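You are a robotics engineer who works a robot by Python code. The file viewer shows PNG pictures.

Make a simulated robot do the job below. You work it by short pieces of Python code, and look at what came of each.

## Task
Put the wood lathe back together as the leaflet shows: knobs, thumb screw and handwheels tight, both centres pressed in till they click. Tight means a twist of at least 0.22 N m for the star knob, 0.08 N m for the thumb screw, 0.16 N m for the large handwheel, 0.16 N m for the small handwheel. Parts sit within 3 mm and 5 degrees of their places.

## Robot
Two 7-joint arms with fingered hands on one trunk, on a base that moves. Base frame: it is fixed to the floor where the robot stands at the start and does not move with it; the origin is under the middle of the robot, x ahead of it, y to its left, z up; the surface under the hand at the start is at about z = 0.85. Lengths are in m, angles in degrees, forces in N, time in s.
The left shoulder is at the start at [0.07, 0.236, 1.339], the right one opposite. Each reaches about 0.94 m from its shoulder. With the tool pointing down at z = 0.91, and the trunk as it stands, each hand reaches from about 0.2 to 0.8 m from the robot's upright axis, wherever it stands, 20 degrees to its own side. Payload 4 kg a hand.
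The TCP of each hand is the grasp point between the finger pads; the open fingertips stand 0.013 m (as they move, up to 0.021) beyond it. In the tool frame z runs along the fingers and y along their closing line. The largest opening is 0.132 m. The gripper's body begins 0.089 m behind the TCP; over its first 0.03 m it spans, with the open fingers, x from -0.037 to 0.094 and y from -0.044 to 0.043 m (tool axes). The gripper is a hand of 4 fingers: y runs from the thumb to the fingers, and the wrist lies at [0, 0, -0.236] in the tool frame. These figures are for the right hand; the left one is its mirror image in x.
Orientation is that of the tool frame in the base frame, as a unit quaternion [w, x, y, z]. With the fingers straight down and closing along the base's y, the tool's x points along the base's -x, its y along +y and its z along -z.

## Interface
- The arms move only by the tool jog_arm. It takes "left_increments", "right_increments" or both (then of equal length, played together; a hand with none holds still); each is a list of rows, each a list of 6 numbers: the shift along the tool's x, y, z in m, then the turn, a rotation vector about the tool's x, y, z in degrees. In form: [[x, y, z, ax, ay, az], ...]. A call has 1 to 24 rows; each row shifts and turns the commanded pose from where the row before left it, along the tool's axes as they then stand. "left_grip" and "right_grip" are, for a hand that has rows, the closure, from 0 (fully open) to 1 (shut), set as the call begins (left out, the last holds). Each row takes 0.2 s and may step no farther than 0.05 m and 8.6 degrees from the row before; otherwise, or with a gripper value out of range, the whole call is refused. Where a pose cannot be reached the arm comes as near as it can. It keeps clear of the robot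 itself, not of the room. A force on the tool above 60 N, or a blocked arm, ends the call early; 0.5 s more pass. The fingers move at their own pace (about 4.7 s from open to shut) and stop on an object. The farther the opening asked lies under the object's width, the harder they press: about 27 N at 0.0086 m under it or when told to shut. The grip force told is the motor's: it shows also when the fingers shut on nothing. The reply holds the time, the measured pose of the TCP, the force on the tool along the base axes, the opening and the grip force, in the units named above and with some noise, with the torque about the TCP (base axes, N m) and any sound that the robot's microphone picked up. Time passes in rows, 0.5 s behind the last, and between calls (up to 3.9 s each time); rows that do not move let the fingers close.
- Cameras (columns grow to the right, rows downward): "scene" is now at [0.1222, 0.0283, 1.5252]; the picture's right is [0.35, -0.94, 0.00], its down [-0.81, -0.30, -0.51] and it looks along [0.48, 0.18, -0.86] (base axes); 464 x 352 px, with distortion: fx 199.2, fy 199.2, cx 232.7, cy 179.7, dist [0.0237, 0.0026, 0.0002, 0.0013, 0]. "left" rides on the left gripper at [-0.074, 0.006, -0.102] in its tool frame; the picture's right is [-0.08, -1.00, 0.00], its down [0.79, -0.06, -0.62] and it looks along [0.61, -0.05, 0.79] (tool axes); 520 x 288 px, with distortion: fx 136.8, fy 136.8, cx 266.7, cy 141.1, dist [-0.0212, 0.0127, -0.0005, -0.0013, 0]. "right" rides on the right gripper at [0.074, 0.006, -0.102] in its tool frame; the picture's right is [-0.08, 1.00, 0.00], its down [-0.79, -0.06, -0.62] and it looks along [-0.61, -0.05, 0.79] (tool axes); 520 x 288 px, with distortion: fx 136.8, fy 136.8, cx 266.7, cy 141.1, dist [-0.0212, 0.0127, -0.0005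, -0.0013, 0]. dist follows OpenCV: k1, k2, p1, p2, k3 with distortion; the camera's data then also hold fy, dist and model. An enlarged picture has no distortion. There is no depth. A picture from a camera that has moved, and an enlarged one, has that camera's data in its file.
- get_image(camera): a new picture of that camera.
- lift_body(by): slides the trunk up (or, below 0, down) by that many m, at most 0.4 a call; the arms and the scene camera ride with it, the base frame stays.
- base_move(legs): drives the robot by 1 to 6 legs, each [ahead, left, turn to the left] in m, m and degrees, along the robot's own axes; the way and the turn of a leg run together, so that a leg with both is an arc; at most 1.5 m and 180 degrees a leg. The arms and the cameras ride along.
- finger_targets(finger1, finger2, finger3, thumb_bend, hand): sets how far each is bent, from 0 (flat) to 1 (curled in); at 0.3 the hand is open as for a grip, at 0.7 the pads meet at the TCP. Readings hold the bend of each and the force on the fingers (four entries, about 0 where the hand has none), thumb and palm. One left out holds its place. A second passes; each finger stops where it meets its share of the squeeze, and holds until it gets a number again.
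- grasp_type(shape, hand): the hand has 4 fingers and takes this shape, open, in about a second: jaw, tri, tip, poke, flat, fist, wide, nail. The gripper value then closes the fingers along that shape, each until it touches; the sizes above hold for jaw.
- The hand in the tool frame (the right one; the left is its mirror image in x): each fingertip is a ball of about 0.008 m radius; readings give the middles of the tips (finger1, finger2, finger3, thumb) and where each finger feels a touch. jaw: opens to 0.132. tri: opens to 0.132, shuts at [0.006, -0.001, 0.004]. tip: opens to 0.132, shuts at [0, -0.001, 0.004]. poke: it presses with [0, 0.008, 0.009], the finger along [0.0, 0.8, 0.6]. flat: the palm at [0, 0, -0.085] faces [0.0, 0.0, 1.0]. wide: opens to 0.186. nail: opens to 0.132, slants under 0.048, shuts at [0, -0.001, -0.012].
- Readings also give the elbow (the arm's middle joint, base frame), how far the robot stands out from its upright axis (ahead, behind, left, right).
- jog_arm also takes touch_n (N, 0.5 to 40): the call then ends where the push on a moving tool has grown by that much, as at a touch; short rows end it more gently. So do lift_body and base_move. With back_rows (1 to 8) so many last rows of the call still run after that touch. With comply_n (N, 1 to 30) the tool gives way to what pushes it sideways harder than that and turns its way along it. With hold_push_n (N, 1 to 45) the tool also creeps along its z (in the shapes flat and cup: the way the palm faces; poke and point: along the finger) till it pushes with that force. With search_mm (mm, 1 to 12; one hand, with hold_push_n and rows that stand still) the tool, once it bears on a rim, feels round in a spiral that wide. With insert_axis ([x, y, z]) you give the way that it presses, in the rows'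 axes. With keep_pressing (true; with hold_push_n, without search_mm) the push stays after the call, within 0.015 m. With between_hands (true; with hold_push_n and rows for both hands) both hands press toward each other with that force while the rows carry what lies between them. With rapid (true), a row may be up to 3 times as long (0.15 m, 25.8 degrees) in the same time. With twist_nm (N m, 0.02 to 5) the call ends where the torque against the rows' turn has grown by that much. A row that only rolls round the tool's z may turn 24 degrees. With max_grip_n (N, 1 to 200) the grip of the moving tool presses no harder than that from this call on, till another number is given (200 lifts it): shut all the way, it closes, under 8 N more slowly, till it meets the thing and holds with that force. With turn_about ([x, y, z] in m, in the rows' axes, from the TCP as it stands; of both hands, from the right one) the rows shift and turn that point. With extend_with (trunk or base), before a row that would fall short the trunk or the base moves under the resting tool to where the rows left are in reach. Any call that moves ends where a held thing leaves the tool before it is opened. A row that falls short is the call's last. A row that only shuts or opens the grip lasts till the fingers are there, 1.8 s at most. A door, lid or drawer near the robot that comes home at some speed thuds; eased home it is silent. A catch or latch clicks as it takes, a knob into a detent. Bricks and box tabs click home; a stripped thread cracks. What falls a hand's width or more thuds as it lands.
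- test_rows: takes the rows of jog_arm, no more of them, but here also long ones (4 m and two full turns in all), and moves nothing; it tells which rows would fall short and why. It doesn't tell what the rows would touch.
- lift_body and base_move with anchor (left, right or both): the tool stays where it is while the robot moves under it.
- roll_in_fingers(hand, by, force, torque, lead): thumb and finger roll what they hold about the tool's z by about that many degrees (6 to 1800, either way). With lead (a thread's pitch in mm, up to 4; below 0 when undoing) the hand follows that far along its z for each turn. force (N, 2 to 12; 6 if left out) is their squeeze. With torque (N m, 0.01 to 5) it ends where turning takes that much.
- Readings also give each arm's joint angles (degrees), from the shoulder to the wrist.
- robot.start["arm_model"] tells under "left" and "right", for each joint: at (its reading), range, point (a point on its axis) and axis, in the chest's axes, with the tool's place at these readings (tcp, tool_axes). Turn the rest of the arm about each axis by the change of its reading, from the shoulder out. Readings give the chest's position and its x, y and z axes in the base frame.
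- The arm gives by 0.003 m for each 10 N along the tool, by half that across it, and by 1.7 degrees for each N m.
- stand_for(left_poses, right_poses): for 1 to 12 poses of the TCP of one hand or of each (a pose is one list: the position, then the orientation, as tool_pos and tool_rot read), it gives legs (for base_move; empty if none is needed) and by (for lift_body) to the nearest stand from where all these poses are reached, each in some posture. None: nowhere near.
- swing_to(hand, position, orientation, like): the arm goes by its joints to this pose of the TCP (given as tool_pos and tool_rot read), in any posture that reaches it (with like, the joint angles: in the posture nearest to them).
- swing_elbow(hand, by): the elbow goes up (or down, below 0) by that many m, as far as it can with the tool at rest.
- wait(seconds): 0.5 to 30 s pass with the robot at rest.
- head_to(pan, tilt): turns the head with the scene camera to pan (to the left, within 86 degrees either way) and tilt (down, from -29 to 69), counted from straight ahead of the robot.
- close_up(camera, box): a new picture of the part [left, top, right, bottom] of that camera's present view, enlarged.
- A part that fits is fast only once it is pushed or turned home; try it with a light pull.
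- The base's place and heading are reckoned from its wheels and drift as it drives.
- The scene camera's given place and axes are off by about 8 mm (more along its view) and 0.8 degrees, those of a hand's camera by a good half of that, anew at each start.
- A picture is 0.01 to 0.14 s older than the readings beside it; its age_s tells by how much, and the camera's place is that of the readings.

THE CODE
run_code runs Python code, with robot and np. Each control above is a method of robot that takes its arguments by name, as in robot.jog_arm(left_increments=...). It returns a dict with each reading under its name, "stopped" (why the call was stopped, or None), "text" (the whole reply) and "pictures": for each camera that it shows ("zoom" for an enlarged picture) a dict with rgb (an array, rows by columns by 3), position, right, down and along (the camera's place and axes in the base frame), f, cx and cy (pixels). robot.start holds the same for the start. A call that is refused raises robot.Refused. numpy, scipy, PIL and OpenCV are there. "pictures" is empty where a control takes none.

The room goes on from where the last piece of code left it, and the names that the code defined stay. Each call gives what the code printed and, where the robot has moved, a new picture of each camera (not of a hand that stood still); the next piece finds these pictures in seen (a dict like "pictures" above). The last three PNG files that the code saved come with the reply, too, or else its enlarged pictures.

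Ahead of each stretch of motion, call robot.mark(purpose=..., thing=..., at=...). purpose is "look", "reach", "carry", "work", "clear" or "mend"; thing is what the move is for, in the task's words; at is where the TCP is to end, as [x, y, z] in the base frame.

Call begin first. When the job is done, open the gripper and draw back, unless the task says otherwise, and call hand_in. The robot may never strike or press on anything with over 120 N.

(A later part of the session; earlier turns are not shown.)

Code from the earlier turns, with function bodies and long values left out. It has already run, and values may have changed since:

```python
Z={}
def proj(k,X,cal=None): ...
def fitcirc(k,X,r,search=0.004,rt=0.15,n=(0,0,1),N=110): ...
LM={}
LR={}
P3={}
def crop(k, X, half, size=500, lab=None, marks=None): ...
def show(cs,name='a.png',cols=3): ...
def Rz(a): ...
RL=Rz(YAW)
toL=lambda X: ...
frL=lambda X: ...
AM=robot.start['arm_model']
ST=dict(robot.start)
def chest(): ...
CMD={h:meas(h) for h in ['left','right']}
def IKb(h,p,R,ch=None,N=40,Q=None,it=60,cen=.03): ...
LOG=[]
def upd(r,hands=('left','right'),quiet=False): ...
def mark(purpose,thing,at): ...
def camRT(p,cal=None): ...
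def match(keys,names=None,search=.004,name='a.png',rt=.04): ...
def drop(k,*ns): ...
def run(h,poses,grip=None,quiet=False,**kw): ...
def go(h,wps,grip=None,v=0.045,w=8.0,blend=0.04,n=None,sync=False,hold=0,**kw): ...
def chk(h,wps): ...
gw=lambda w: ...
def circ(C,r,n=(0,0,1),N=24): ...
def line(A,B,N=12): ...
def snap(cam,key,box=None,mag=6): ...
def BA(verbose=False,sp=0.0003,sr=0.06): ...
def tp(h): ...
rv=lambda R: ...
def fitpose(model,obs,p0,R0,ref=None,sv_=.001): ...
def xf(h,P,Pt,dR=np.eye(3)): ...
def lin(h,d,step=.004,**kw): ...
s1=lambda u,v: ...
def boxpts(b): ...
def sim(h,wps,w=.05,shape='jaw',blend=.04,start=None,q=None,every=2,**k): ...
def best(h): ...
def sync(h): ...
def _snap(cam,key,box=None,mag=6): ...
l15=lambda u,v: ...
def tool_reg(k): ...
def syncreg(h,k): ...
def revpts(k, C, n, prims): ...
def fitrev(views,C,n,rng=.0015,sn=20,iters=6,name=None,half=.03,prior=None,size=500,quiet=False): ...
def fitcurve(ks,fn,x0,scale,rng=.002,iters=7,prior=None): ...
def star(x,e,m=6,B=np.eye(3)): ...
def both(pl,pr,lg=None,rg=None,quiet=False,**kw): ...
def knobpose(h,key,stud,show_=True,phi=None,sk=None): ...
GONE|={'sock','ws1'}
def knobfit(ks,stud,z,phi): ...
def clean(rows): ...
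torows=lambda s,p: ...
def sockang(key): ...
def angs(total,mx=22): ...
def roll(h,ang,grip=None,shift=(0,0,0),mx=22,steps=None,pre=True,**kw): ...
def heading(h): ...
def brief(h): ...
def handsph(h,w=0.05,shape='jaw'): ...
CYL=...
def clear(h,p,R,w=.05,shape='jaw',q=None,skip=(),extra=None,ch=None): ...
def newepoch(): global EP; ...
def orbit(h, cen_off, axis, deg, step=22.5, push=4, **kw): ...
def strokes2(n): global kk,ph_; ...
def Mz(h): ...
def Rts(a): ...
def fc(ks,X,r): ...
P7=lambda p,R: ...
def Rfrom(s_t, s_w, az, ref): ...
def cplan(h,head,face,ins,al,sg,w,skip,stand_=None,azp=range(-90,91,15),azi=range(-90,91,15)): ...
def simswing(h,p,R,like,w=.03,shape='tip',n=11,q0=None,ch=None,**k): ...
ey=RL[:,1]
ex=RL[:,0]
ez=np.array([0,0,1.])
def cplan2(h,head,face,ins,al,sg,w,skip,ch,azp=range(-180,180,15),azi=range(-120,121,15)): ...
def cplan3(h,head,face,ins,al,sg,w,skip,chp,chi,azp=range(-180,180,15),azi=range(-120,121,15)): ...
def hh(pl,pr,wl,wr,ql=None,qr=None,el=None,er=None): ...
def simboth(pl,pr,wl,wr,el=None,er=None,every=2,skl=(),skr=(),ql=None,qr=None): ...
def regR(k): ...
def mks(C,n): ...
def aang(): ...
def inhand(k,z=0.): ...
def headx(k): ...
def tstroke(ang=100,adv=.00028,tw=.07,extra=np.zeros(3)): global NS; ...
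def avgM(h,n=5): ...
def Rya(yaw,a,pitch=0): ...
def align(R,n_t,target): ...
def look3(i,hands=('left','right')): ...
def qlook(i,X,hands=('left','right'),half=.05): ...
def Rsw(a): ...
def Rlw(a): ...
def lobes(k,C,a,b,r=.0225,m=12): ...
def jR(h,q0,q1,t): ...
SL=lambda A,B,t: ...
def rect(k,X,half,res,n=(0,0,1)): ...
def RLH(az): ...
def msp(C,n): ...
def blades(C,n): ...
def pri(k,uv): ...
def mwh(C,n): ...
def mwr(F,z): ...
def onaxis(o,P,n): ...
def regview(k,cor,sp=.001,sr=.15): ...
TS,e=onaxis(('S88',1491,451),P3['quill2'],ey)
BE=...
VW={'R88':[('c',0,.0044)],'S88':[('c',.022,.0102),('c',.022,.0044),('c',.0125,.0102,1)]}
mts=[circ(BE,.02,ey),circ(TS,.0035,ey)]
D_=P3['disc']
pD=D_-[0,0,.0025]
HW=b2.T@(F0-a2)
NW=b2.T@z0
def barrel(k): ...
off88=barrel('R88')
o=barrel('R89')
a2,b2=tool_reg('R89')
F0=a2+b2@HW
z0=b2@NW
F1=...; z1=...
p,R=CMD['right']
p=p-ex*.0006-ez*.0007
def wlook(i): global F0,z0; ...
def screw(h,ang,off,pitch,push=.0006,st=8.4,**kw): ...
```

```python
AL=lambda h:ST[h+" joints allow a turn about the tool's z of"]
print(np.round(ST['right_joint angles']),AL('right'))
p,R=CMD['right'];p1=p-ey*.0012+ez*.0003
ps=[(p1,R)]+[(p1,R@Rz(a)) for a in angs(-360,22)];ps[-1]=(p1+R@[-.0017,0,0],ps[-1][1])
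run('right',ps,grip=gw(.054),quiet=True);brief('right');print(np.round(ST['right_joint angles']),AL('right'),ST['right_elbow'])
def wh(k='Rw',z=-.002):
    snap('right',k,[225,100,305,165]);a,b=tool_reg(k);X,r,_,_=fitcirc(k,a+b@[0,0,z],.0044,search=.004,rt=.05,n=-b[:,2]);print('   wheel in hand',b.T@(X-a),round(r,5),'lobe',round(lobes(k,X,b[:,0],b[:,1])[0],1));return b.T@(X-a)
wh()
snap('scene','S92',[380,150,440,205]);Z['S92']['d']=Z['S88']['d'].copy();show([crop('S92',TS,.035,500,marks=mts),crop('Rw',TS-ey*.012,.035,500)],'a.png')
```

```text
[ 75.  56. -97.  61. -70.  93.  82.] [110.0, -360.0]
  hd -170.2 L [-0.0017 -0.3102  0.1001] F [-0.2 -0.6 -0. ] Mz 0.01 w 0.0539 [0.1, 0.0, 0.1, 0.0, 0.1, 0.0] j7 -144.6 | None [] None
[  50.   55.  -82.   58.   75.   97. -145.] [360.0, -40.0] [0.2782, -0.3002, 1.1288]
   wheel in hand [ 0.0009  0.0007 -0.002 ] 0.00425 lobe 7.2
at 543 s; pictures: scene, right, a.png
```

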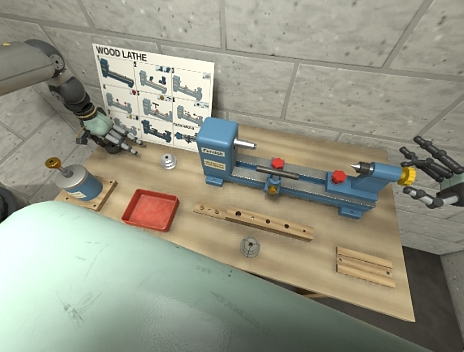

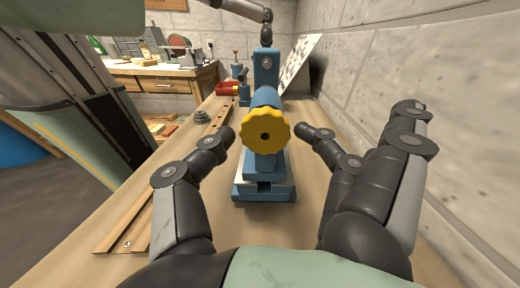

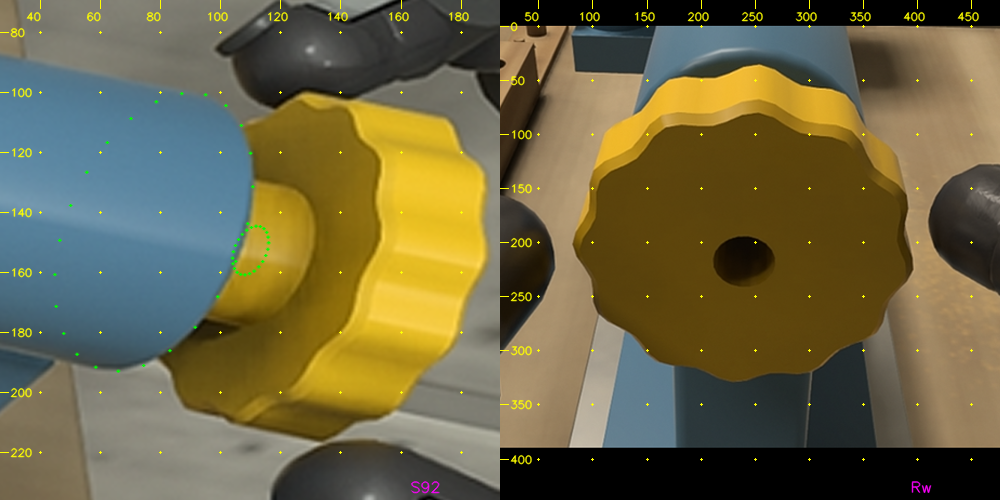

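```python
def wstroke(h,ang,back,closed,opened,adv,tw=.12,mx=20):
    r=roll(h,ang,grip=gw(closed),twist_nm=tw,max_grip_n=8,mx=mx,quiet=True);brief(h);print('   ',np.round(ST[h+'_joint angles']),AL(h))
    if r['stopped'] or abs(Mz(h))>.12 or np.linalg.norm(ST[h+'_wrist_force'])>14: return False
    roll(h,back,grip=gw(opened),shift=adv,quiet=True);return True
for i in range(2):
    if not wstroke('right',390,-390,.034,.054,ey*.0013+ex*.0004*(i==0)): break
    wh(z=-.001)
snap('scene','S93',[380,150,440,205]);Z['S93']['d']=Z['S88']['d'].copy();show([crop('S93',TS,.035,500,marks=mts+mwr(BE-ey*.022,ey)),crop('Rw',TS-ey*.012,.035,500)],'a.png')
```

```text
hd 4.3 L [-0.0014 -0.31    0.0994] F [0.5 2.1 4. ] Mz -0.038 w 0.0413 [0.0, 7.9, 0.0, 0.0, 5.9, 0.0] j7 111.3 | None [] [None, [0.0012, 0.0234, 0.0052], None, [-0.0008, -0.0228, 0.0023]]
    [ 75.  56. -98.  60. -70.  93. 111.] [80.0, -360.0]
   wheel in hand [ 0.0001  0.0007 -0.001 ] 0.00431 lobe 7.4
  hd 4.4 L [-0.002  -0.307   0.0992] F [0.4 1.7 2.3] Mz -0.05 w 0.0399 [0.0, 7.9, 0.1, 0.1, 5.9, 0.1] j7 108.6 | None [] [None, [0.0012, 0.0227, 0.0055], None, [-0.0008, -0.0235, 0.0033]]
    [ 75.  55. -99.  60. -73.  93. 109.] [80.0, -360.0]
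   wheel in hand [ 0.0001  0.0002 -0.001 ] 0.00429 lobe 6.7
at 566 s; pictures: scene, a.png
```

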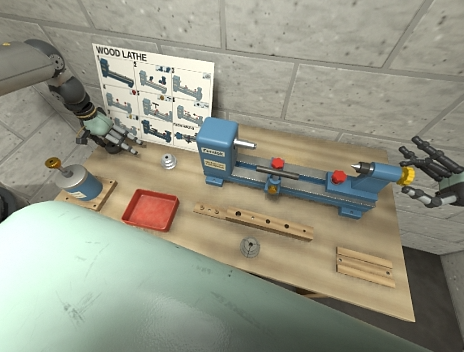

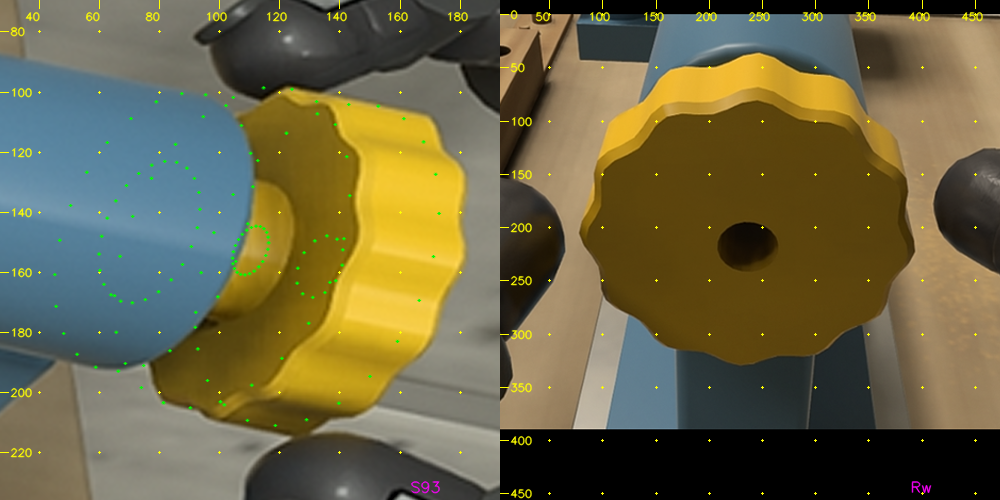

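```python
if wstroke('right',390,-210,.034,.054,ey*.0008):
    wh(z=-.001)
    r=roll('right',0,grip=gw(.032),steps=np.arange(7,260,7.),twist_nm=.12,max_grip_n=14,quiet=True);brief('right');print(np.round(ST['right_joint angles']),AL('right'))
snap('scene','S94',[380,150,440,205]);Z['S94']['d']=Z['S88']['d'].copy();snap('right','Rw',[170,40,360,220]);show([crop('S94',TS,.035,500,marks=mts+mwr(BE-ey*.022,ey)),crop('Rw',TS-ey*.012,.06,500)],'a.png')
```

```text
hd 4.5 L [-0.0012 -0.3054  0.0998] F [0.9 2.  3.8] Mz -0.029 w 0.0403 [0.0, 8.0, 0.0, 0.0, 6.7, 0.0] j7 112.8 | None [] [None, [0.001, 0.0235, 0.0049], None, [-0.001, -0.023, 0.0034]]
    [ 74.  56. -96.  61. -69.  92. 113.] [80.0, -360.0]
   wheel in hand [ 0.002   0.0001 -0.001 ] 0.00423 lobe 6.4
  hd -175.7 L [-0.0012 -0.3045  0.0986] F [-0.1 -0.4  0.1] Mz 0.148 w 0.0405 [0.0, 13.6, 0.0, 0.0, 14.3, 0.0] j7 6.4 | stopped in row 7 (right hand): the torque grew by the amount asked; the commanded pose is now the measured one [] [None, [0.0012, 0.0229, 0.0052], None, [-0.0006, -0.0231, 0.0036]]
[ 66.  66. -97.  74.  11.  86.   6.] [260.0, -260.0]
at 578 s; pictures: scene, right, a.png
```

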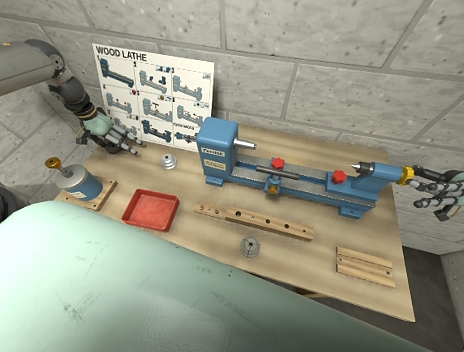

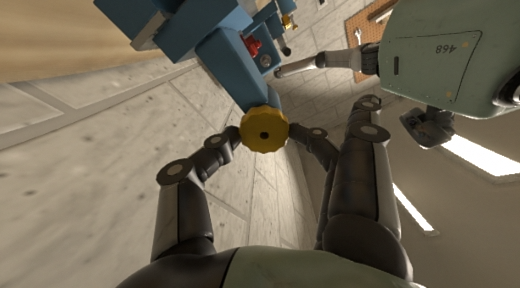

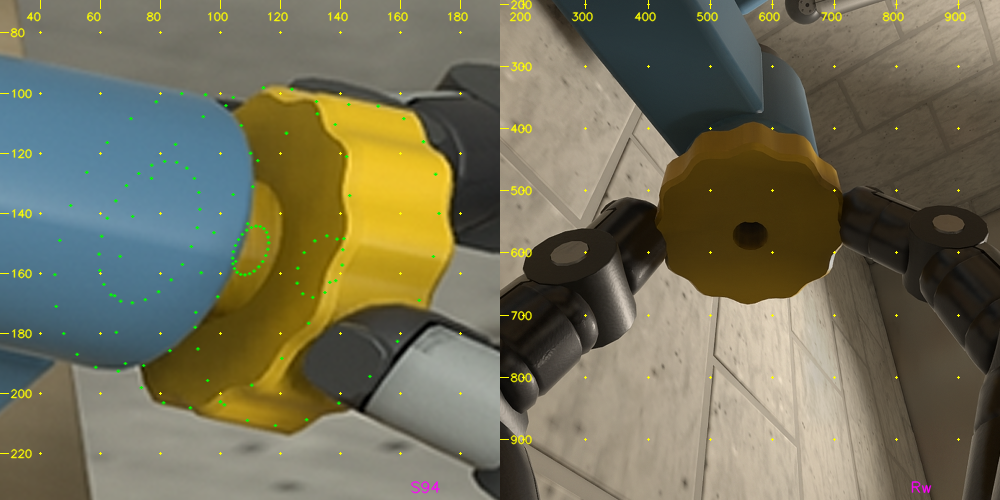

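```python
r=roll('right',0,grip=gw(.030),steps=np.arange(1.5,40,1.5),twist_nm=.38,max_grip_n=20,quiet=True);brief('right');print(np.round(ST['right_joint angles']))
avgM('right',3);wh(z=-.002)
```

```text
hd -175.6 L [-0.001  -0.3044  0.0988] F [-0.4 -0.1  0.2] Mz -0.32 w 0.04 [0.0, 17.3, 0.0, 0.0, 18.7, 0.0] j7 16.6 | stopped in row 15 (right hand): the torque grew by the amount asked; the commanded pose is now the measured one [] [None, [-0.0001, 0.0217, 0.0054], None, [-0.0002, -0.0231, 0.0026]]
[ 66.  66. -95.  74.   2.  86.  17.]
Mz [-0.311 -0.382 -0.379] -0.357 F [-0.37  0.56 -0.35] [0.0, 17.4, 0.1, 0.0, 18.5, 0.1]
   wheel in hand [ 0.0022 -0.0001 -0.002 ] 0.00422 lobe 1.7
at 584 s; pictures: scene, right, 3585_zoom.png, 3586_zoom.png, 3587_zoom.png
```

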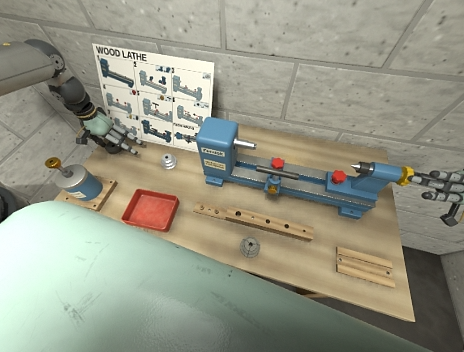

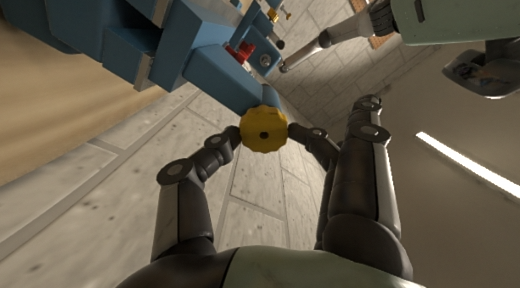

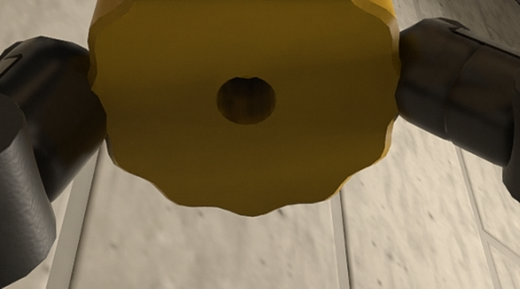

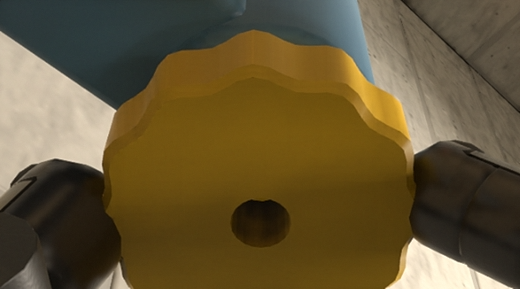

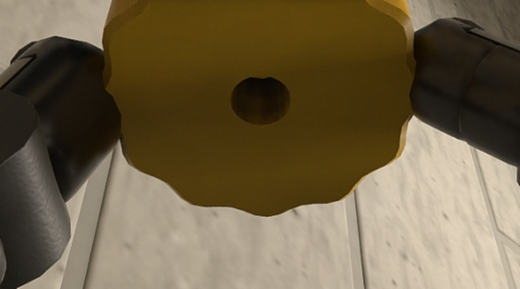

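```python
print([(l.get('time_s'),l['heard']) for l in LOG if l.get('heard')])
snap('left','L95',[190,60,340,200]);Z['L95']['sp']=.0008;Z['L95']['sr']=.12;match(['L95'],['disc'],name='b.png');regview('L95',[(D_,LM['disc'].pop('L95'))],sp=.0008,sr=.12)
a_,b_=tool_reg('L95');print(toL(a_),toL(pD));CMD['left']=(a_,b_)
sync('right');p,R=CMD['right']
mark('reach','large handwheel',pD)
both([(pD,b_)]*4,[(p,R)]*4,lg=gw(.042),rg=gw(.062),max_grip_n=20)
snap('left','L96',[190,60,340,200]);Z['L96']['d']=Z['L95']['d'].copy()
a_,b_=tool_reg('L96');VD=[('c',0,.029),('c',0,.00625),('c',.014,.029,1)]
Cd,nd=fitrev({'L96':VD},D_,-ez,rng=.002,sn=1,name='a.png',half=.05);HD_=b_.T@(Cd-a_);ND_=b_.T@nd;print(HD_,ND_)
CYL['swheel']=(1,[0,.0995],.024,-.306,-.283)
SE=frL([0,.25,.0998]);exd=np.array([[x,y,.004,.009] for x,y in ((.021,0),(-.021,0),(.015,.015),(-.015,.015),(.015,-.015),(-.015,-.015))]+[[0,0,.008,.014]])
p,R=a_,b_
for az in (-60,-20,20):
    Rm=RLH(az);WL=[(p+ez*.035,R),(frL([-.01,.47,.07]),SL(R,Rm,.55)),(SE+ey*.06,Rm)]
    chk('left',WL+[(SE,Rm)])
    if az==-20: sim('left',WL,.054,'tip',extra=exd,every=1)
```

```text
[(478.6, 'snap'), (511.1, 'snap')]
reg L95 [1.57 1.16 0.05] [-0.06  0.08  0.  ] [0.2 0.2]
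[-0.0038  0.6045 -0.0546] [-0.0044  0.6049 -0.0549]
t 587.4 stopped: None {'left_mean force': [0.11, 0.05, -0.09], 'left_touch': [None, [0.0011, 0.0288, 0.0049], None, [-0.0009, -0.0291, 0.003]], 'right_mean force': [-0.16, 0.05, 0.05], "left joints allow a turn about the tool's z of": [180.0, -160.0], "right joints allow a turn about the tool's z of": [240.0, -270.0]}
  left pos [0.463  0.8236 0.8712] L [-0.0052  0.6054 -0.0547] err mm [-0.8  0.5  0.2] deg [ 0.1 -0.1  0.1] F [-0.6, -0.1, 0.5] M [0.01, -0.02, -0.02] w 0.0518 g 20.2 [0.0, 18.3, 0.0, 0.0, 18.3, 0.0] q [ 84  80 -98  77 -75   2   7]
  right pos [ 0.5519 -0.0835  1.0257] L [-0.0004 -0.306   0.0998] err mm [ 0.7 -1.2  0.5] deg [-0.2  0.8  0. ] F [0.4, 0.6, 0.7] M [-0.02, -0.02, -0.01] w 0.0618 g 0.0 [0.0, 0.1, 0.0, 0.0, 0.1, 0.0] q [ 66  66 -96  74   2  86  17]
fitrev L [-0.0046  0.606  -0.0521] nL [ 0.001  0.    -1.   ] rms 0.21 [109]
[-0.0002 -0.0004 -0.0023] [0.0013 0.0017 1.    ]
every row is in reach
left hand would fall short: row 2, 3 (row 2: joint 3, 5 at its end (1 is at the shoulder); short by 0.061 m and 22.0 degrees; another posture of the arm reaches the last pose; with extend_with the robot looks for a place from which the rows are in reach)
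0 [-0.005  0.605 -0.036] [  90   80 -103   77  -77    3    7] 6 [('table', (18, 80)), ('leaf0', (35, 44)), ('motor', (50, 11))]
1 [-0.005  0.598 -0.019] [  99   78 -113   73  -80   10    8] 3 [('table', (34, 80)), ('leaf0', (36, 54)), ('leaf1', (53, 44))]
2 [-0.005  0.578 -0.001] [ 109   74 -125   70  -82   21   10] 2 [('leaf0', (45, 54)), ('leaf1', (48, 44)), ('table', (52, 80))]
3 [-0.006  0.558  0.012] [ 113   69 -134   66  -82   32   12] 1 [('leaf1', (49, 44)), ('leaf0', (57, 54)), ('leaf2', (63, 44))]
4 [-0.007  0.541  0.023] [ 113   65 -139   61  -84   44   12] 0 [('leaf1', (50, 54)), ('leaf2', (57, 44)), ('leaf0', (66, 74))]
5 [-0.008  0.523  0.035] [ 112   60 -146   56  -84   57   11] -2 [('leaf2', (53, 44)), ('leaf1', (55, 54)), ('leaf3', (73, 13))]
6 [-0.009  0.505  0.047] [ 111   55 -147   52  -84   71    7] -69 [('leaf2', (53, 44)), ('leaf1', (63, 54)), ('leaf3', (68, 44))]
7 [-0.009  0.486  0.058] [ 118   54 -147   58  -83   83   12] -173 [('leaf2', (56, 44)), ('leaf3', (62, 44)), ('leaf1', (71, 54))]
8 [-0.009  0.465  0.068] [ 125   55 -147   66  -75   88   23] -227 [('leaf3', (57, 44)), ('leaf2', (59, 54)), ('leaf1', (78, 54))]
9 [-0.008  0.443  0.075] [ 125   58 -147   68  -66   91   36] -206 [('leaf3', (52, 44)), ('leaf2', (59, 54)), ('leaf4', (74, 44))]
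10 [-0.007  0.419  0.079] [ 116   61 -147   66  -60   92   48] -103 [('leaf3', (47, 44)), ('leaf2', (57, 54)), ('leaf4', (68, 44))]
11 [-0.005  0.394  0.084] [ 109   65 -145   68  -59   91   57] 1 [('leaf3', (42, 44)), ('leaf2', (56, 54)), ('leaf4', (62, 44))]
12 [-0.004  0.368  0.089] [  98   72 -128   72  -56   88   68] 19 [('leaf3', (38, 44)), ('leaf2', (55, 54)), ('leaf4', (58, 44))]
13 [-0.002  0.343  0.094] [ 73  77 -97  77 -50  84  83] 31 [('leaf3', (34, 44)), ('leaf2', (53, 54)), ('leaf4', (55, 44))]
14 [-0.     0.318  0.098] [ 36  78 -57  83 -38  80  99] 35 [('leaf3', (31, 44)), ('sthread', (46, 80)), ('leaf2', (51, 46))]
15 [0.   0.31 0.1 ] [ 27  77 -47  85 -34  78 104] 36 [('leaf3', (30, 44)), ('sthread', (38, 80)), ('motor', (43, 86))]
left hand would fall short: row 2, 3, 4 (row 2: joint 3, 5 at its end (1 is at the shoulder); short by 0.09 m and 40.0 degrees; another posture of the arm reaches the last pose; with extend_with the robot looks for a place from which the rows are in reach)
at 587 s; pictures: scene, right, left, b.png, a.png
```

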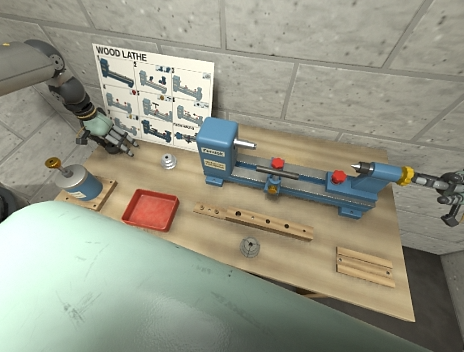

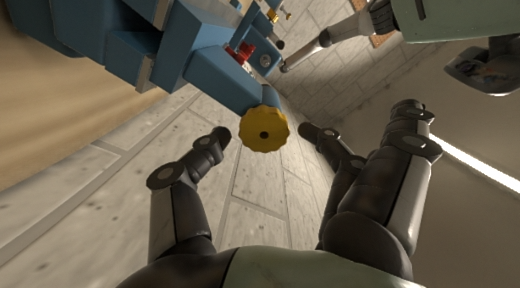

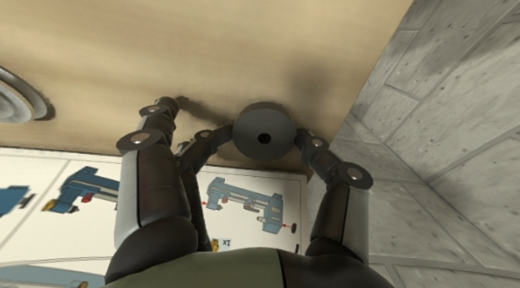

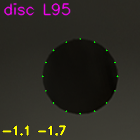

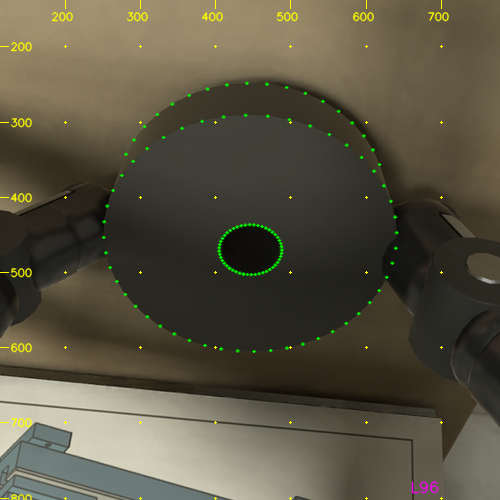

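```python
print(P3['mnut'],toL(P3['mnut']),LR.get('mnut'))
def selfmotion(h,p,R,c):
    lo,hi=AM[h]['range'].T;Q0=lo+(hi-lo)*np.random.default_rng(1).uniform(.05,.95,(300,7));Q,mg,pts=IKb(h,p,R,c,Q=Q0,it=60,cen=0);m=(mg>=0)&(Q[:,5]>0);Q,pts=Q[m],pts[m];o=[]
    for j5 in (-84,-70,-50,-25,0,25,50,70,84):
        i=np.abs(Q[:,4]-j5).argmin();S=np.vstack([line(pts[i][3],pts[i][5],30),line(pts[i][1],pts[i][3],30)]);Mx=line(P3['mnut'],P3['mnut']-[0,0,.15],15)
        o.append((int(Q[i,4]),pts[i][3].round(2).tolist(),int(np.linalg.norm(S[:,None]-Mx[None],axis=2).min()*1000)))
    return o
c0=chest()
for d in ([0,0,0],[0,0,.07],[0,-.08,0],[.06,0,0],[0,-.08,.05]):
    print(d,selfmotion('left',SE+ey*.01,Rlw(0),(c0[0]+d,c0[1])))
show([crop('S88',P3['mnut']-[0,0,.07],.13,600) if False else crop('S60',P3['mnut']-[0,0,.07],.13,600,marks=[circ(P3['mnut'],.015)])],'a.png')
```

```text
[0.2817 0.7762 1.029 ] [-0.1901  0.5749  0.1031] 0.004185
[0, 0, 0] [(-84, [0.19, 0.72, 1.09], 68), (-70, [0.18, 0.74, 1.12], 70), (-47, [0.17, 0.76, 1.15], 80), (-24, [0.16, 0.77, 1.18], 91), (0, [0.17, 0.77, 1.21], 104), (25, [0.19, 0.77, 1.23], 117), (50, [0.22, 0.76, 1.24], 131), (61, [0.24, 0.75, 1.25], 139), (61, [0.24, 0.75, 1.25], 139)]
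[0, 0, 0.07] [(-84, [0.21, 0.71, 1.16], 106), (-70, [0.2, 0.73, 1.18], 108), (-49, [0.19, 0.74, 1.2], 112), (-24, [0.19, 0.75, 1.23], 118), (0, [0.2, 0.76, 1.24], 125), (25, [0.21, 0.75, 1.25], 132), (49, [0.23, 0.75, 1.26], 141), (69, [0.26, 0.73, 1.25], 149), (84, [0.28, 0.72, 1.25], 157)]
[0, -0.08, 0] [(-84, [0.23, 0.67, 1.2], 138), (-72, [0.22, 0.68, 1.19], 131), (-52, [0.19, 0.68, 1.2], 124), (-25, [0.18, 0.69, 1.21], 122), (0, [0.17, 0.69, 1.21], 122), (24, [0.18, 0.69, 1.21], 123), (50, [0.19, 0.68, 1.2], 125), (70, [0.21, 0.68, 1.18], 125), (84, [0.22, 0.67, 1.16], 125)]
[0.06, 0, 0] [(-84, [0.18, 0.72, 1.08], 62), (-69, [0.17, 0.74, 1.11], 65), (-49, [0.17, 0.76, 1.15], 79), (-24, [0.17, 0.78, 1.2], 97), (0, [0.19, 0.78, 1.23], 114), (23, [0.21, 0.78, 1.25], 130), (23, [0.21, 0.78, 1.25], 130), (23, [0.21, 0.78, 1.25], 130), (23, [0.21, 0.78, 1.25], 130)]
[0, -0.08, 0.05] [(-78, [0.27, 0.65, 1.24], 163), (-68, [0.24, 0.66, 1.23], 153), (-49, [0.22, 0.67, 1.23], 143), (-23, [0.2, 0.68, 1.24], 137), (0, [0.19, 0.68, 1.24], 136), (23, [0.19, 0.68, 1.23], 135), (50, [0.2, 0.67, 1.21], 135), (70, [0.21, 0.66, 1.19], 133), (84, [0.21, 0.62, 1.12], 133)]
at 587 s; pictures: a.png
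```

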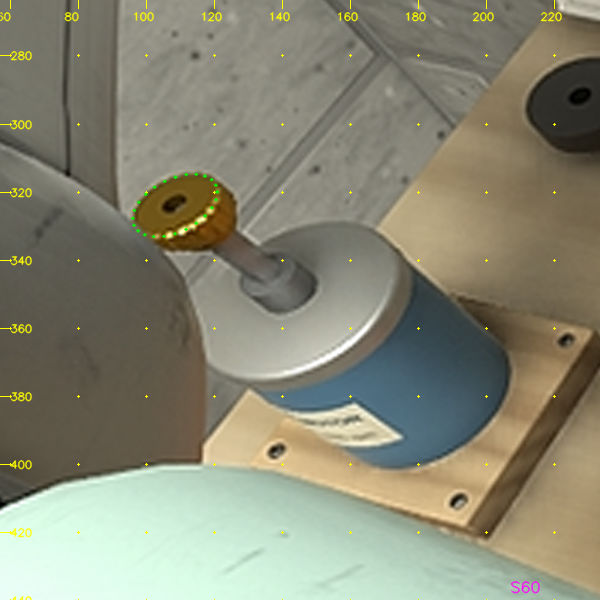

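```python
c1=(c0[0]+[0,0,.09],c0[1]);print(selfmotion('left',SE+ey*.01,Rlw(0),c1));print(selfmotion('left',SE+ey*.07,Rlw(0),c1))
print(IKb('left',SE+ey*.07,RLH(0),c1)[0][0].round())
sync('right');p,R=CMD['right']
mark('clear','small handwheel',p-ey*.07-ex*.03)
go('right',[(p-ey*.035,R),(p-ey*.07-ex*.03,R)],v=.03)
mark('carry','large handwheel',SE+ey*.0)
upd(robot.lift_body(by=.09));sync('left');sync('right');print(chest())
q0=np.array(ST['left_joint angles']);p,R=CMD['left']
for az in (-30,0,25):
    Rm=RLH(az);q1=IKb('left',SE+ey*.07,Rm,Q=[[60,65,-95,65,-20,85,130]],it=60,cen=0)[0][0];print(az,q1.round())
    WL=[jR('left',q0,q1,t) for t in (.33,.66)];print([toL(a[0]).round(3) for a in WL])
    WL=[(frL([-.005,.50,.055]),WL[0][1]),(frL([-.003,.40,.08]),WL[1][1]),(SE+ey*.07,Rm)]
    chk('left',WL+[(SE,Rm)])
    if az==0: sim('left',WL,.054,'tip',extra=exd,every=2)
```

```text
[(-84, [0.22, 0.71, 1.18], 119), (-75, [0.22, 0.72, 1.19], 119), (-50, [0.2, 0.74, 1.22], 121), (-24, [0.2, 0.75, 1.24], 125), (0, [0.2, 0.75, 1.25], 130), (24, [0.22, 0.75, 1.26], 136), (49, [0.24, 0.74, 1.26], 143), (70, [0.26, 0.73, 1.25], 149), (84, [0.28, 0.72, 1.25], 155)]
[(-79, [0.27, 0.72, 1.25], 142), (-70, [0.25, 0.73, 1.25], 134), (-49, [0.22, 0.74, 1.25], 125), (-24, [0.2, 0.75, 1.26], 121), (2, [0.2, 0.75, 1.26], 120), (25, [0.2, 0.75, 1.25], 120), (49, [0.21, 0.74, 1.24], 117), (69, [0.22, 0.73, 1.21], 112), (83, [0.22, 0.7, 1.17], 100)]
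[ 39.  71. -78.  73.  -5.  84. 136.]
t 588.7 stopped: None {'left_touch': [None, [0.0015, 0.0291, 0.0052], None, [-0.0006, -0.0294, 0.0041]], "right joints allow a turn about the tool's z of": [230.0, -250.0]}
  right pos [ 0.5277 -0.1558  1.0263] L [-0.0311 -0.3758  0.1004] err mm [-0.4 -0.7  0.2] deg [-0.1  0.  -0.1] F [-0.4, 0.3, 0.3] M [0.03, 0.02, 0.0] w 0.0618 g 0.0 [0.0, 0.0, 0.0, 0.1, 0.1, 0.0] q [ 65  70 -96  68   3  96  16]
t 590.4 stopped: None {'left_touch': [None, [0.0013, 0.029, 0.0042], None, [0.0, -0.029, 0.0032]]}
  left pos [0.4643 0.8232 0.9605] L [-0.0039  0.6049  0.0346] err mm [ 0.5  0.1 89.5] deg [ 0.1  0.1 -0. ] F [0.5, 0.3, -0.9] M [-0.02, 0.0, 0.0] w 0.0518 g 20.2 [0.1, 18.4, 0.1, 0.0, 18.2, 0.1] q [ 84  80 -98  77 -76   2   7]
  right pos [ 0.5288 -0.1552  1.1154] L [-0.03   -0.3753  0.1895] err mm [ 0.7 -0.1 89.3] deg [-0.   0.  -0.1] F [-0.3, -0.4, -0.2] M [0.01, -0.02, 0.01] w 0.0618 g 0.1 [0.1, 0.0, 0.1, 0.1, 0.1, 0.0] q [ 64  69 -95  68   3  96  16]
(array([0.0348, 0.2014, 1.3593]), array([[ 1.    ,  0.0018,  0.0032],
       [-0.0018,  1.    ,  0.0003],
       [-0.0032, -0.0003,  1.    ]]))
-30 [ 40.  71. -79.  73.  -1.  84. 109.]
[array([0.062, 0.47 , 0.014]), array([0.07 , 0.365, 0.049])]
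every row is in reach
0 [ 40.  71. -75.  72. -16.  84. 127.]
[array([0.047, 0.47 , 0.014]), array([0.054, 0.366, 0.046])]
every row is in reach
0 [-0.004  0.596  0.036] [  88   79 -103   76  -74    6   10] 9 [('motor', (60, 11)), ('leaf1', (60, 54)), ('leaf0', (73, 54))]
2 [-0.004  0.561  0.043] [  92   81 -108   77  -72   17   21] 12 [('leaf1', (60, 54)), ('leaf2', (61, 44)), ('motor', (66, 11))]
4 [-0.005  0.525  0.05 ] [  90   84 -108   80  -66   26   34] 17 [('leaf2', (56, 54)), ('leaf1', (67, 54)), ('leaf3', (67, 44))]
6 [-0.005  0.489  0.058] [  85   87 -104   83  -59   34   48] 24 [('leaf2', (54, 54)), ('leaf3', (57, 44)), ('leaf1', (76, 54))]
8 [-0.004  0.453  0.067] [  80   85 -103   82  -54   46   60] 29 [('leaf3', (49, 44)), ('leaf2', (52, 54)), ('leaf4', (69, 44))]
10 [-0.003  0.419  0.075] [  73   85 -101   83  -42   56   78] 42 [('leaf3', (42, 44)), ('leaf2', (50, 54)), ('leaf4', (62, 44))]
12 [-0.002  0.387  0.083] [ 65  83 -98  81 -30  65  95] 49 [('leaf3', (34, 44)), ('leaf2', (44, 54)), ('leaf4', (57, 44))]
14 [-0.001  0.354  0.091] [ 56  77 -91  77 -24  76 109] 39 [('leaf3', (29, 44)), ('leaf2', (32, 44)), ('leaf4', (53, 44))]
16 [-0.     0.324  0.099] [ 42  71 -77  72 -21  84 122] 31 [('leaf2', (19, 44)), ('leaf3', (29, 44)), ('sthread', (52, 80))]
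17 [0.   0.32 0.1 ] [ 40  70 -74  72 -22  84 123] 30 [('leaf2', (17, 44)), ('leaf3', (30, 44)), ('sthread', (48, 80))]
25 [ 40.  70. -73.  71. -29.  85. 142.]
[array([0.035, 0.471, 0.015]), array([0.04 , 0.366, 0.044])]
every row is in reach
at 590 s; pictures: scene, right, left
```

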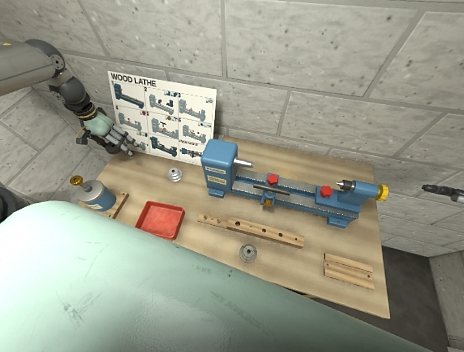

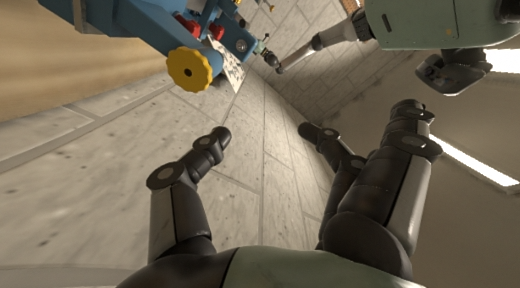

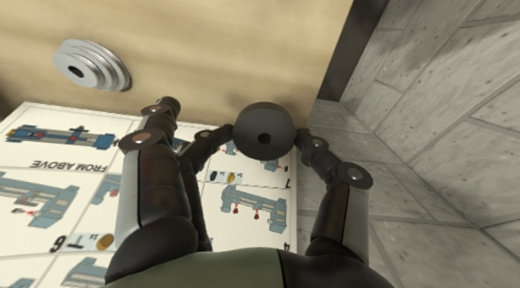

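```python
Rm=RLH(0);q1=IKb('left',SE+ey*.07,Rm,Q=[[60,65,-95,65,-20,85,130]],it=60,cen=0)[0][0]
WL=[(frL([-.005,.50,.055]),jR('left',q0,q1,.33)[1]),(frL([-.003,.40,.08]),jR('left',q0,q1,.66)[1]),(SE+ey*.08,Rm)]
go('left',WL,blend=.05)
GONE.add('disc') if isinstance(GONE,set) else GONE.append('disc')
snap('left','L97');snap('scene','S97',[110,110,400,280]);Z['L97']['sp']=.0008;Z['L97']['sr']=.12
match(['S97','L97'],['scrA','scrB','scrC','scrD','scrE','crack','pulley'],name='b.png')
a_,b_=tool_reg('L97');Cd=a_+b_@HD_;nd=b_@ND_
def mld(C,n): return [circ(C,.029,n),circ(C,.00625,n,12),circ(C+n*.014,.029,n),circ(C+n*.023,.015,n)]
mse=[circ(SE,.006,ey),circ(frL([0,.232,.0998]),.013,ey)]
show([crop(k,SE+ey*.02,.065,750,marks=mse+mld(Cd,nd)) for k in ('L97','S97')],'a.png')
show([crop(k,SE-ey*.01,.022,500) for k in ('L97','S97','S0')],'c.png')
```

```text
t 594.4 stopped: None {'left_touch': [None, [0.0013, 0.028, 0.0049], None, [-0.0014, -0.0287, 0.0033]], "left joints allow a turn about the tool's z of": [360.0, -120.0]}
  left pos [0.4916 0.5512 1.0272] L [-0.0018  0.3315  0.1013] err mm [-2.   1.3  1.5] deg [-0.3  0.1  0.1] F [-0.1, -0.7, -0.5] M [0.0, 0.0, 0.01] w 0.0518 g 19.7 [0.0, 18.2, 0.0, 0.0, 18.4, 0.1] q [ 40  71 -74  71 -30  86 116]
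at 594 s; pictures: scene, left, b.png, a.png, c.png
```

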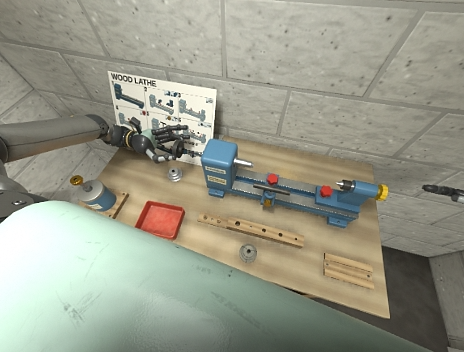

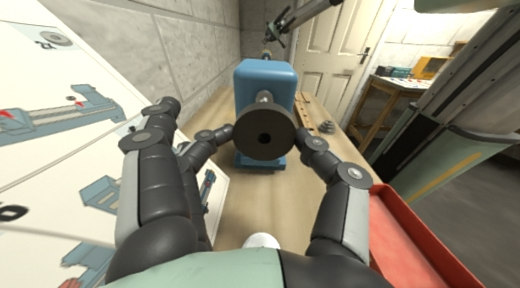

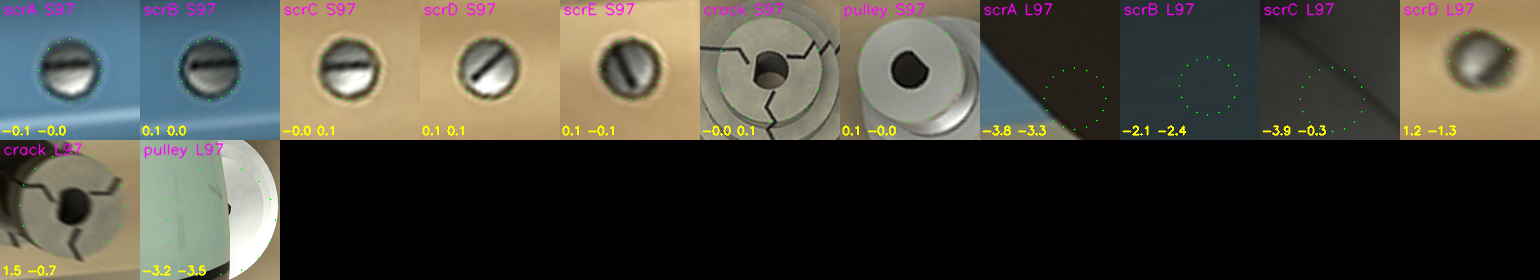

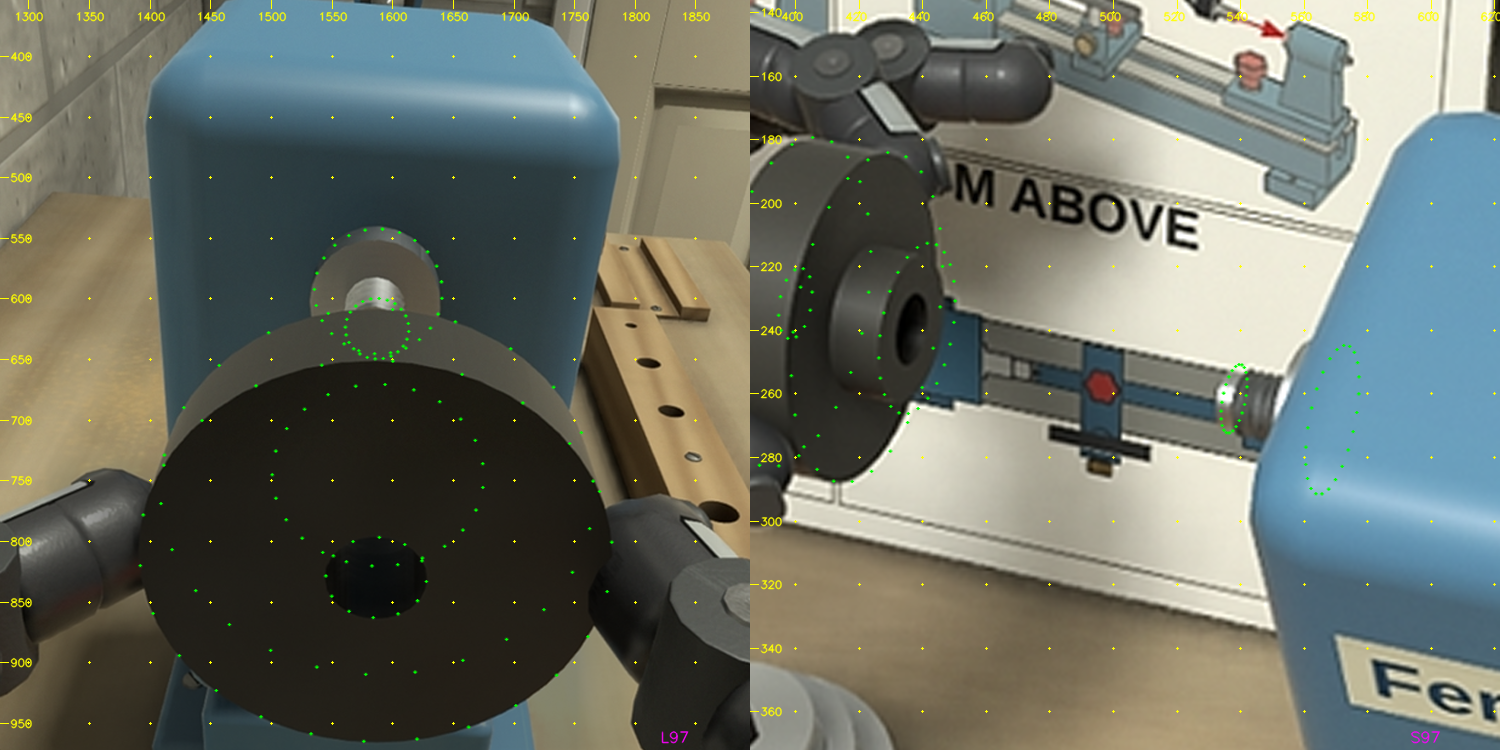

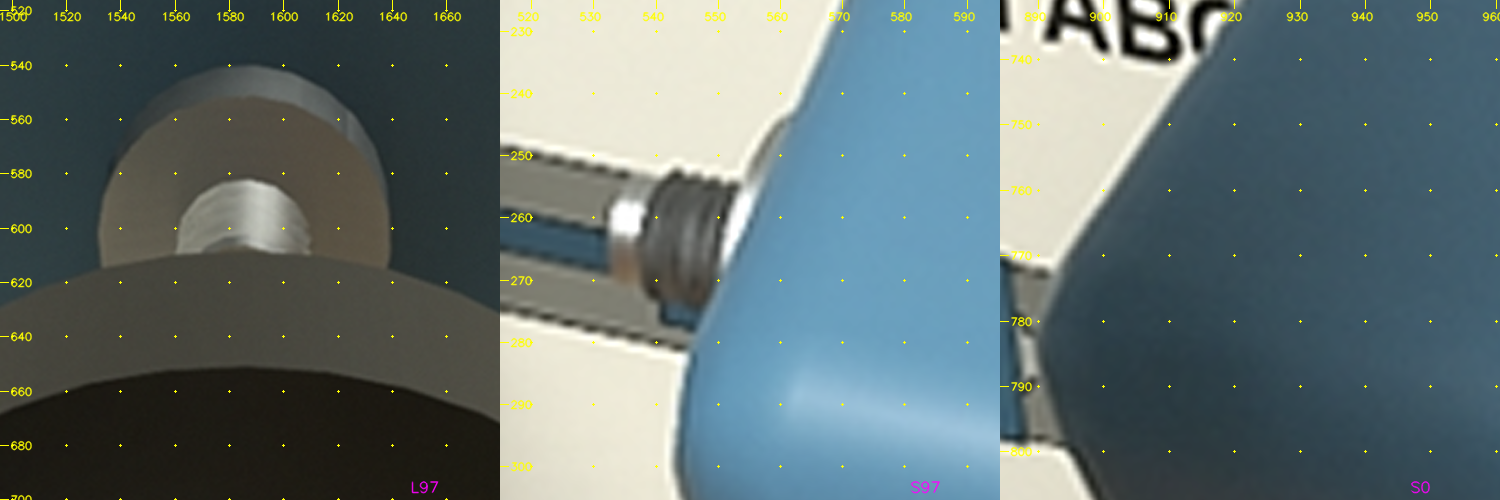

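```python
drop('L97','scrA','scrB','scrC','pulley');BA()
AX=P3['nose'].copy();axp=lambda C,n:[(C-AX)@ex/1e-4,(C-AX)@ez/1e-4]
SH,_=fitrev({'L97':[('c',0,.013,1),('c',.008,.013,1),('c',0,.0058,1)]},frL([0,.236,.0998]),-ey,sn=.1,rng=.002,prior=lambda C,n:[(toL(C)[1]-.236)/1e-5]);
old=[k for k in Z if 'rgb' in Z[k] and 'd' in Z[k] and toL(np.array(Z[k]['position']))[1]>.2 and (SH-np.array(Z[k]['position']))@np.array(Z[k]['along'])>.05 and all(30<proj(k,SH)) and all(proj(k,SH)<np.array(Z[k]['rgb'].shape[1::-1])-30)];print(old)
SH0=frL([0,.236,.0998]);mse=[circ(SH0,.013,ey),circ(frL([0,.2505,.0998]),.004,ey,12)]
show([crop(k,SH0+ey*.005,.022,370,marks=mse) for k in ['S97']+old[-7:]],'a.png',cols=4)
a_,b_=tool_reg('L97')
VD2={'L97':[('c',0,.029),('c',0,.00625),('c',.014,.029,1)],'S97':[('c',.014,.029),('c',.023,.0130),('c',.023,.00625),('c',.014,.013,1)]}
Cd,nd=fitrev(VD2,a_+b_@HD_,b_@ND_,rng=.0015,sn=2,name='b.png',half=.045);print(b_.T@(Cd-a_),b_.T@nd)
```

```text
scene [5.2 2.2 2.6] [ 0.31 -0.35  0.09] +- [0.3 0.4 0.3] [0.04 0.03 0.02]
left [ 3.  -0.9  0.7] [-0.17 -0.26  0.34] +- [0.1 0.2 0.2] [0.03 0.03 0.03]
right [2.2 0.9 1.8] [ 0.17  0.03 -0.13] +- [0.1 0.2 0.2] [0.04 0.03 0.03]
ET {0: array([ 0.86,  2.04, -0.07]), 1: array([ 0.02, -0.36, -0.03])}
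cost 339 900 {'L88': (0.37, 0.039), 'S88': (0.07, 0.005), 'L89': (1.5, 0.129), 'L97': (0.55, 0.112), 'S97': (0.07, 0.006)}
fitrev L [-0.0003  0.236   0.0987] nL [-0. -1.  0.] rms 0.35 [61]
['L12', 'L97']
fitrev L [-0.0016  0.3316  0.1015] nL [ 0.004 -1.     0.01 ] rms 0.33 [109, 145]
[-0.0003 -0.0003 -0.0026] [-0.0037  0.0031  1.    ]
at 594 s; pictures: a.png, b.png
```

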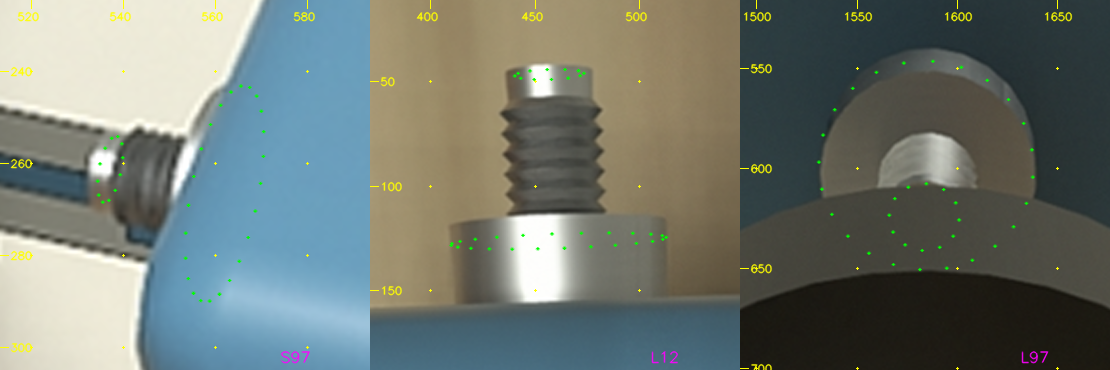

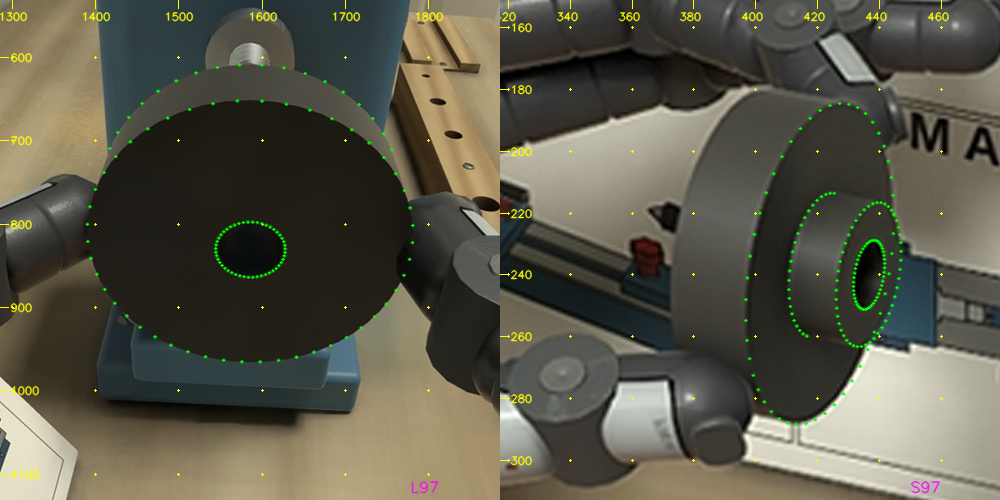

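```python
HD_=b_.T@(Cd-a_);ND_=b_.T@nd;SH=frL([-.0002,.238,.0996]);SE=frL([-.0002,.251,.0996])
Rn=align(b_,ND_*.5+np.array([0,0,.5]),-ey);pn=SE+ey*.002-Rn@(HD_+ND_*.023);CMD['left']=(a_,b_)
go('left',[(pn,Rn)],n=5)
def llook(i):
    global Cd,nd
    ks=qlook(i,SE,('left',),half=.075);s_,l_='S%d'%i,'L%d'%i;Z[s_]['d']=Z['S97']['d'].copy();Z[l_]['d']=Z['L97']['d'].copy()
    a,b=tool_reg(l_);Cd=a+b@HD_;nd=b@ND_;print('hub by pose',toL(Cd+nd*.023),nd@RL)
    v=(Cd-np.array(Z[s_]['position']));v/=np.linalg.norm(v);C0=Cd.copy()
    C1,n1=fitrev({s_:[('c',.014,.029,1),('c',0,.029,1),('l',.002,.012,.029)]},Cd,nd,rng=.002,sn=.3,quiet=True,prior=lambda C,n:[(C-C0)@v/1e-4]);print('hub by scene',toL(C1+n1*.023))
    hd_=[frL([x,.228,z]) for x in (-.047,.047) for z in (.1,.12,.135)]
    show([crop(l_,SE,.06,600,marks=hd_+mld(Cd,nd)),crop(s_,SE+ey*.005,.04,600,marks=mld(C1,n1)[:3]+[circ(SH,.013,ey)])],'a.png');return C1
llook(98)
```

```text
t 595.9 stopped: None {'left_touch': [None, [0.0015, 0.0291, 0.0048], None, [-0.0014, -0.0293, 0.0035]], "left joints allow a turn about the tool's z of": [360.0, -90.0]}
  left pos [0.4989 0.494  1.0247] L [0.0002 0.2739 0.0988] err mm [ 0.   0.5 -0.4] deg [ 0.1 -0.2  0.1] F [-0.2, -0.4, 0.1] M [0.01, -0.01, 0.04] w 0.0518 g 19.9 [0.1, 18.3, 0.0, 0.1, 18.3, 0.0] q [ 34  70 -66  79 -23  76 123]
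hub by pose [0.0002 0.2539 0.098 ] [ 0.0017 -1.     -0.0037]
hub by scene [0.0012 0.253  0.0983]
at 596 s; pictures: scene, left, a.png
```

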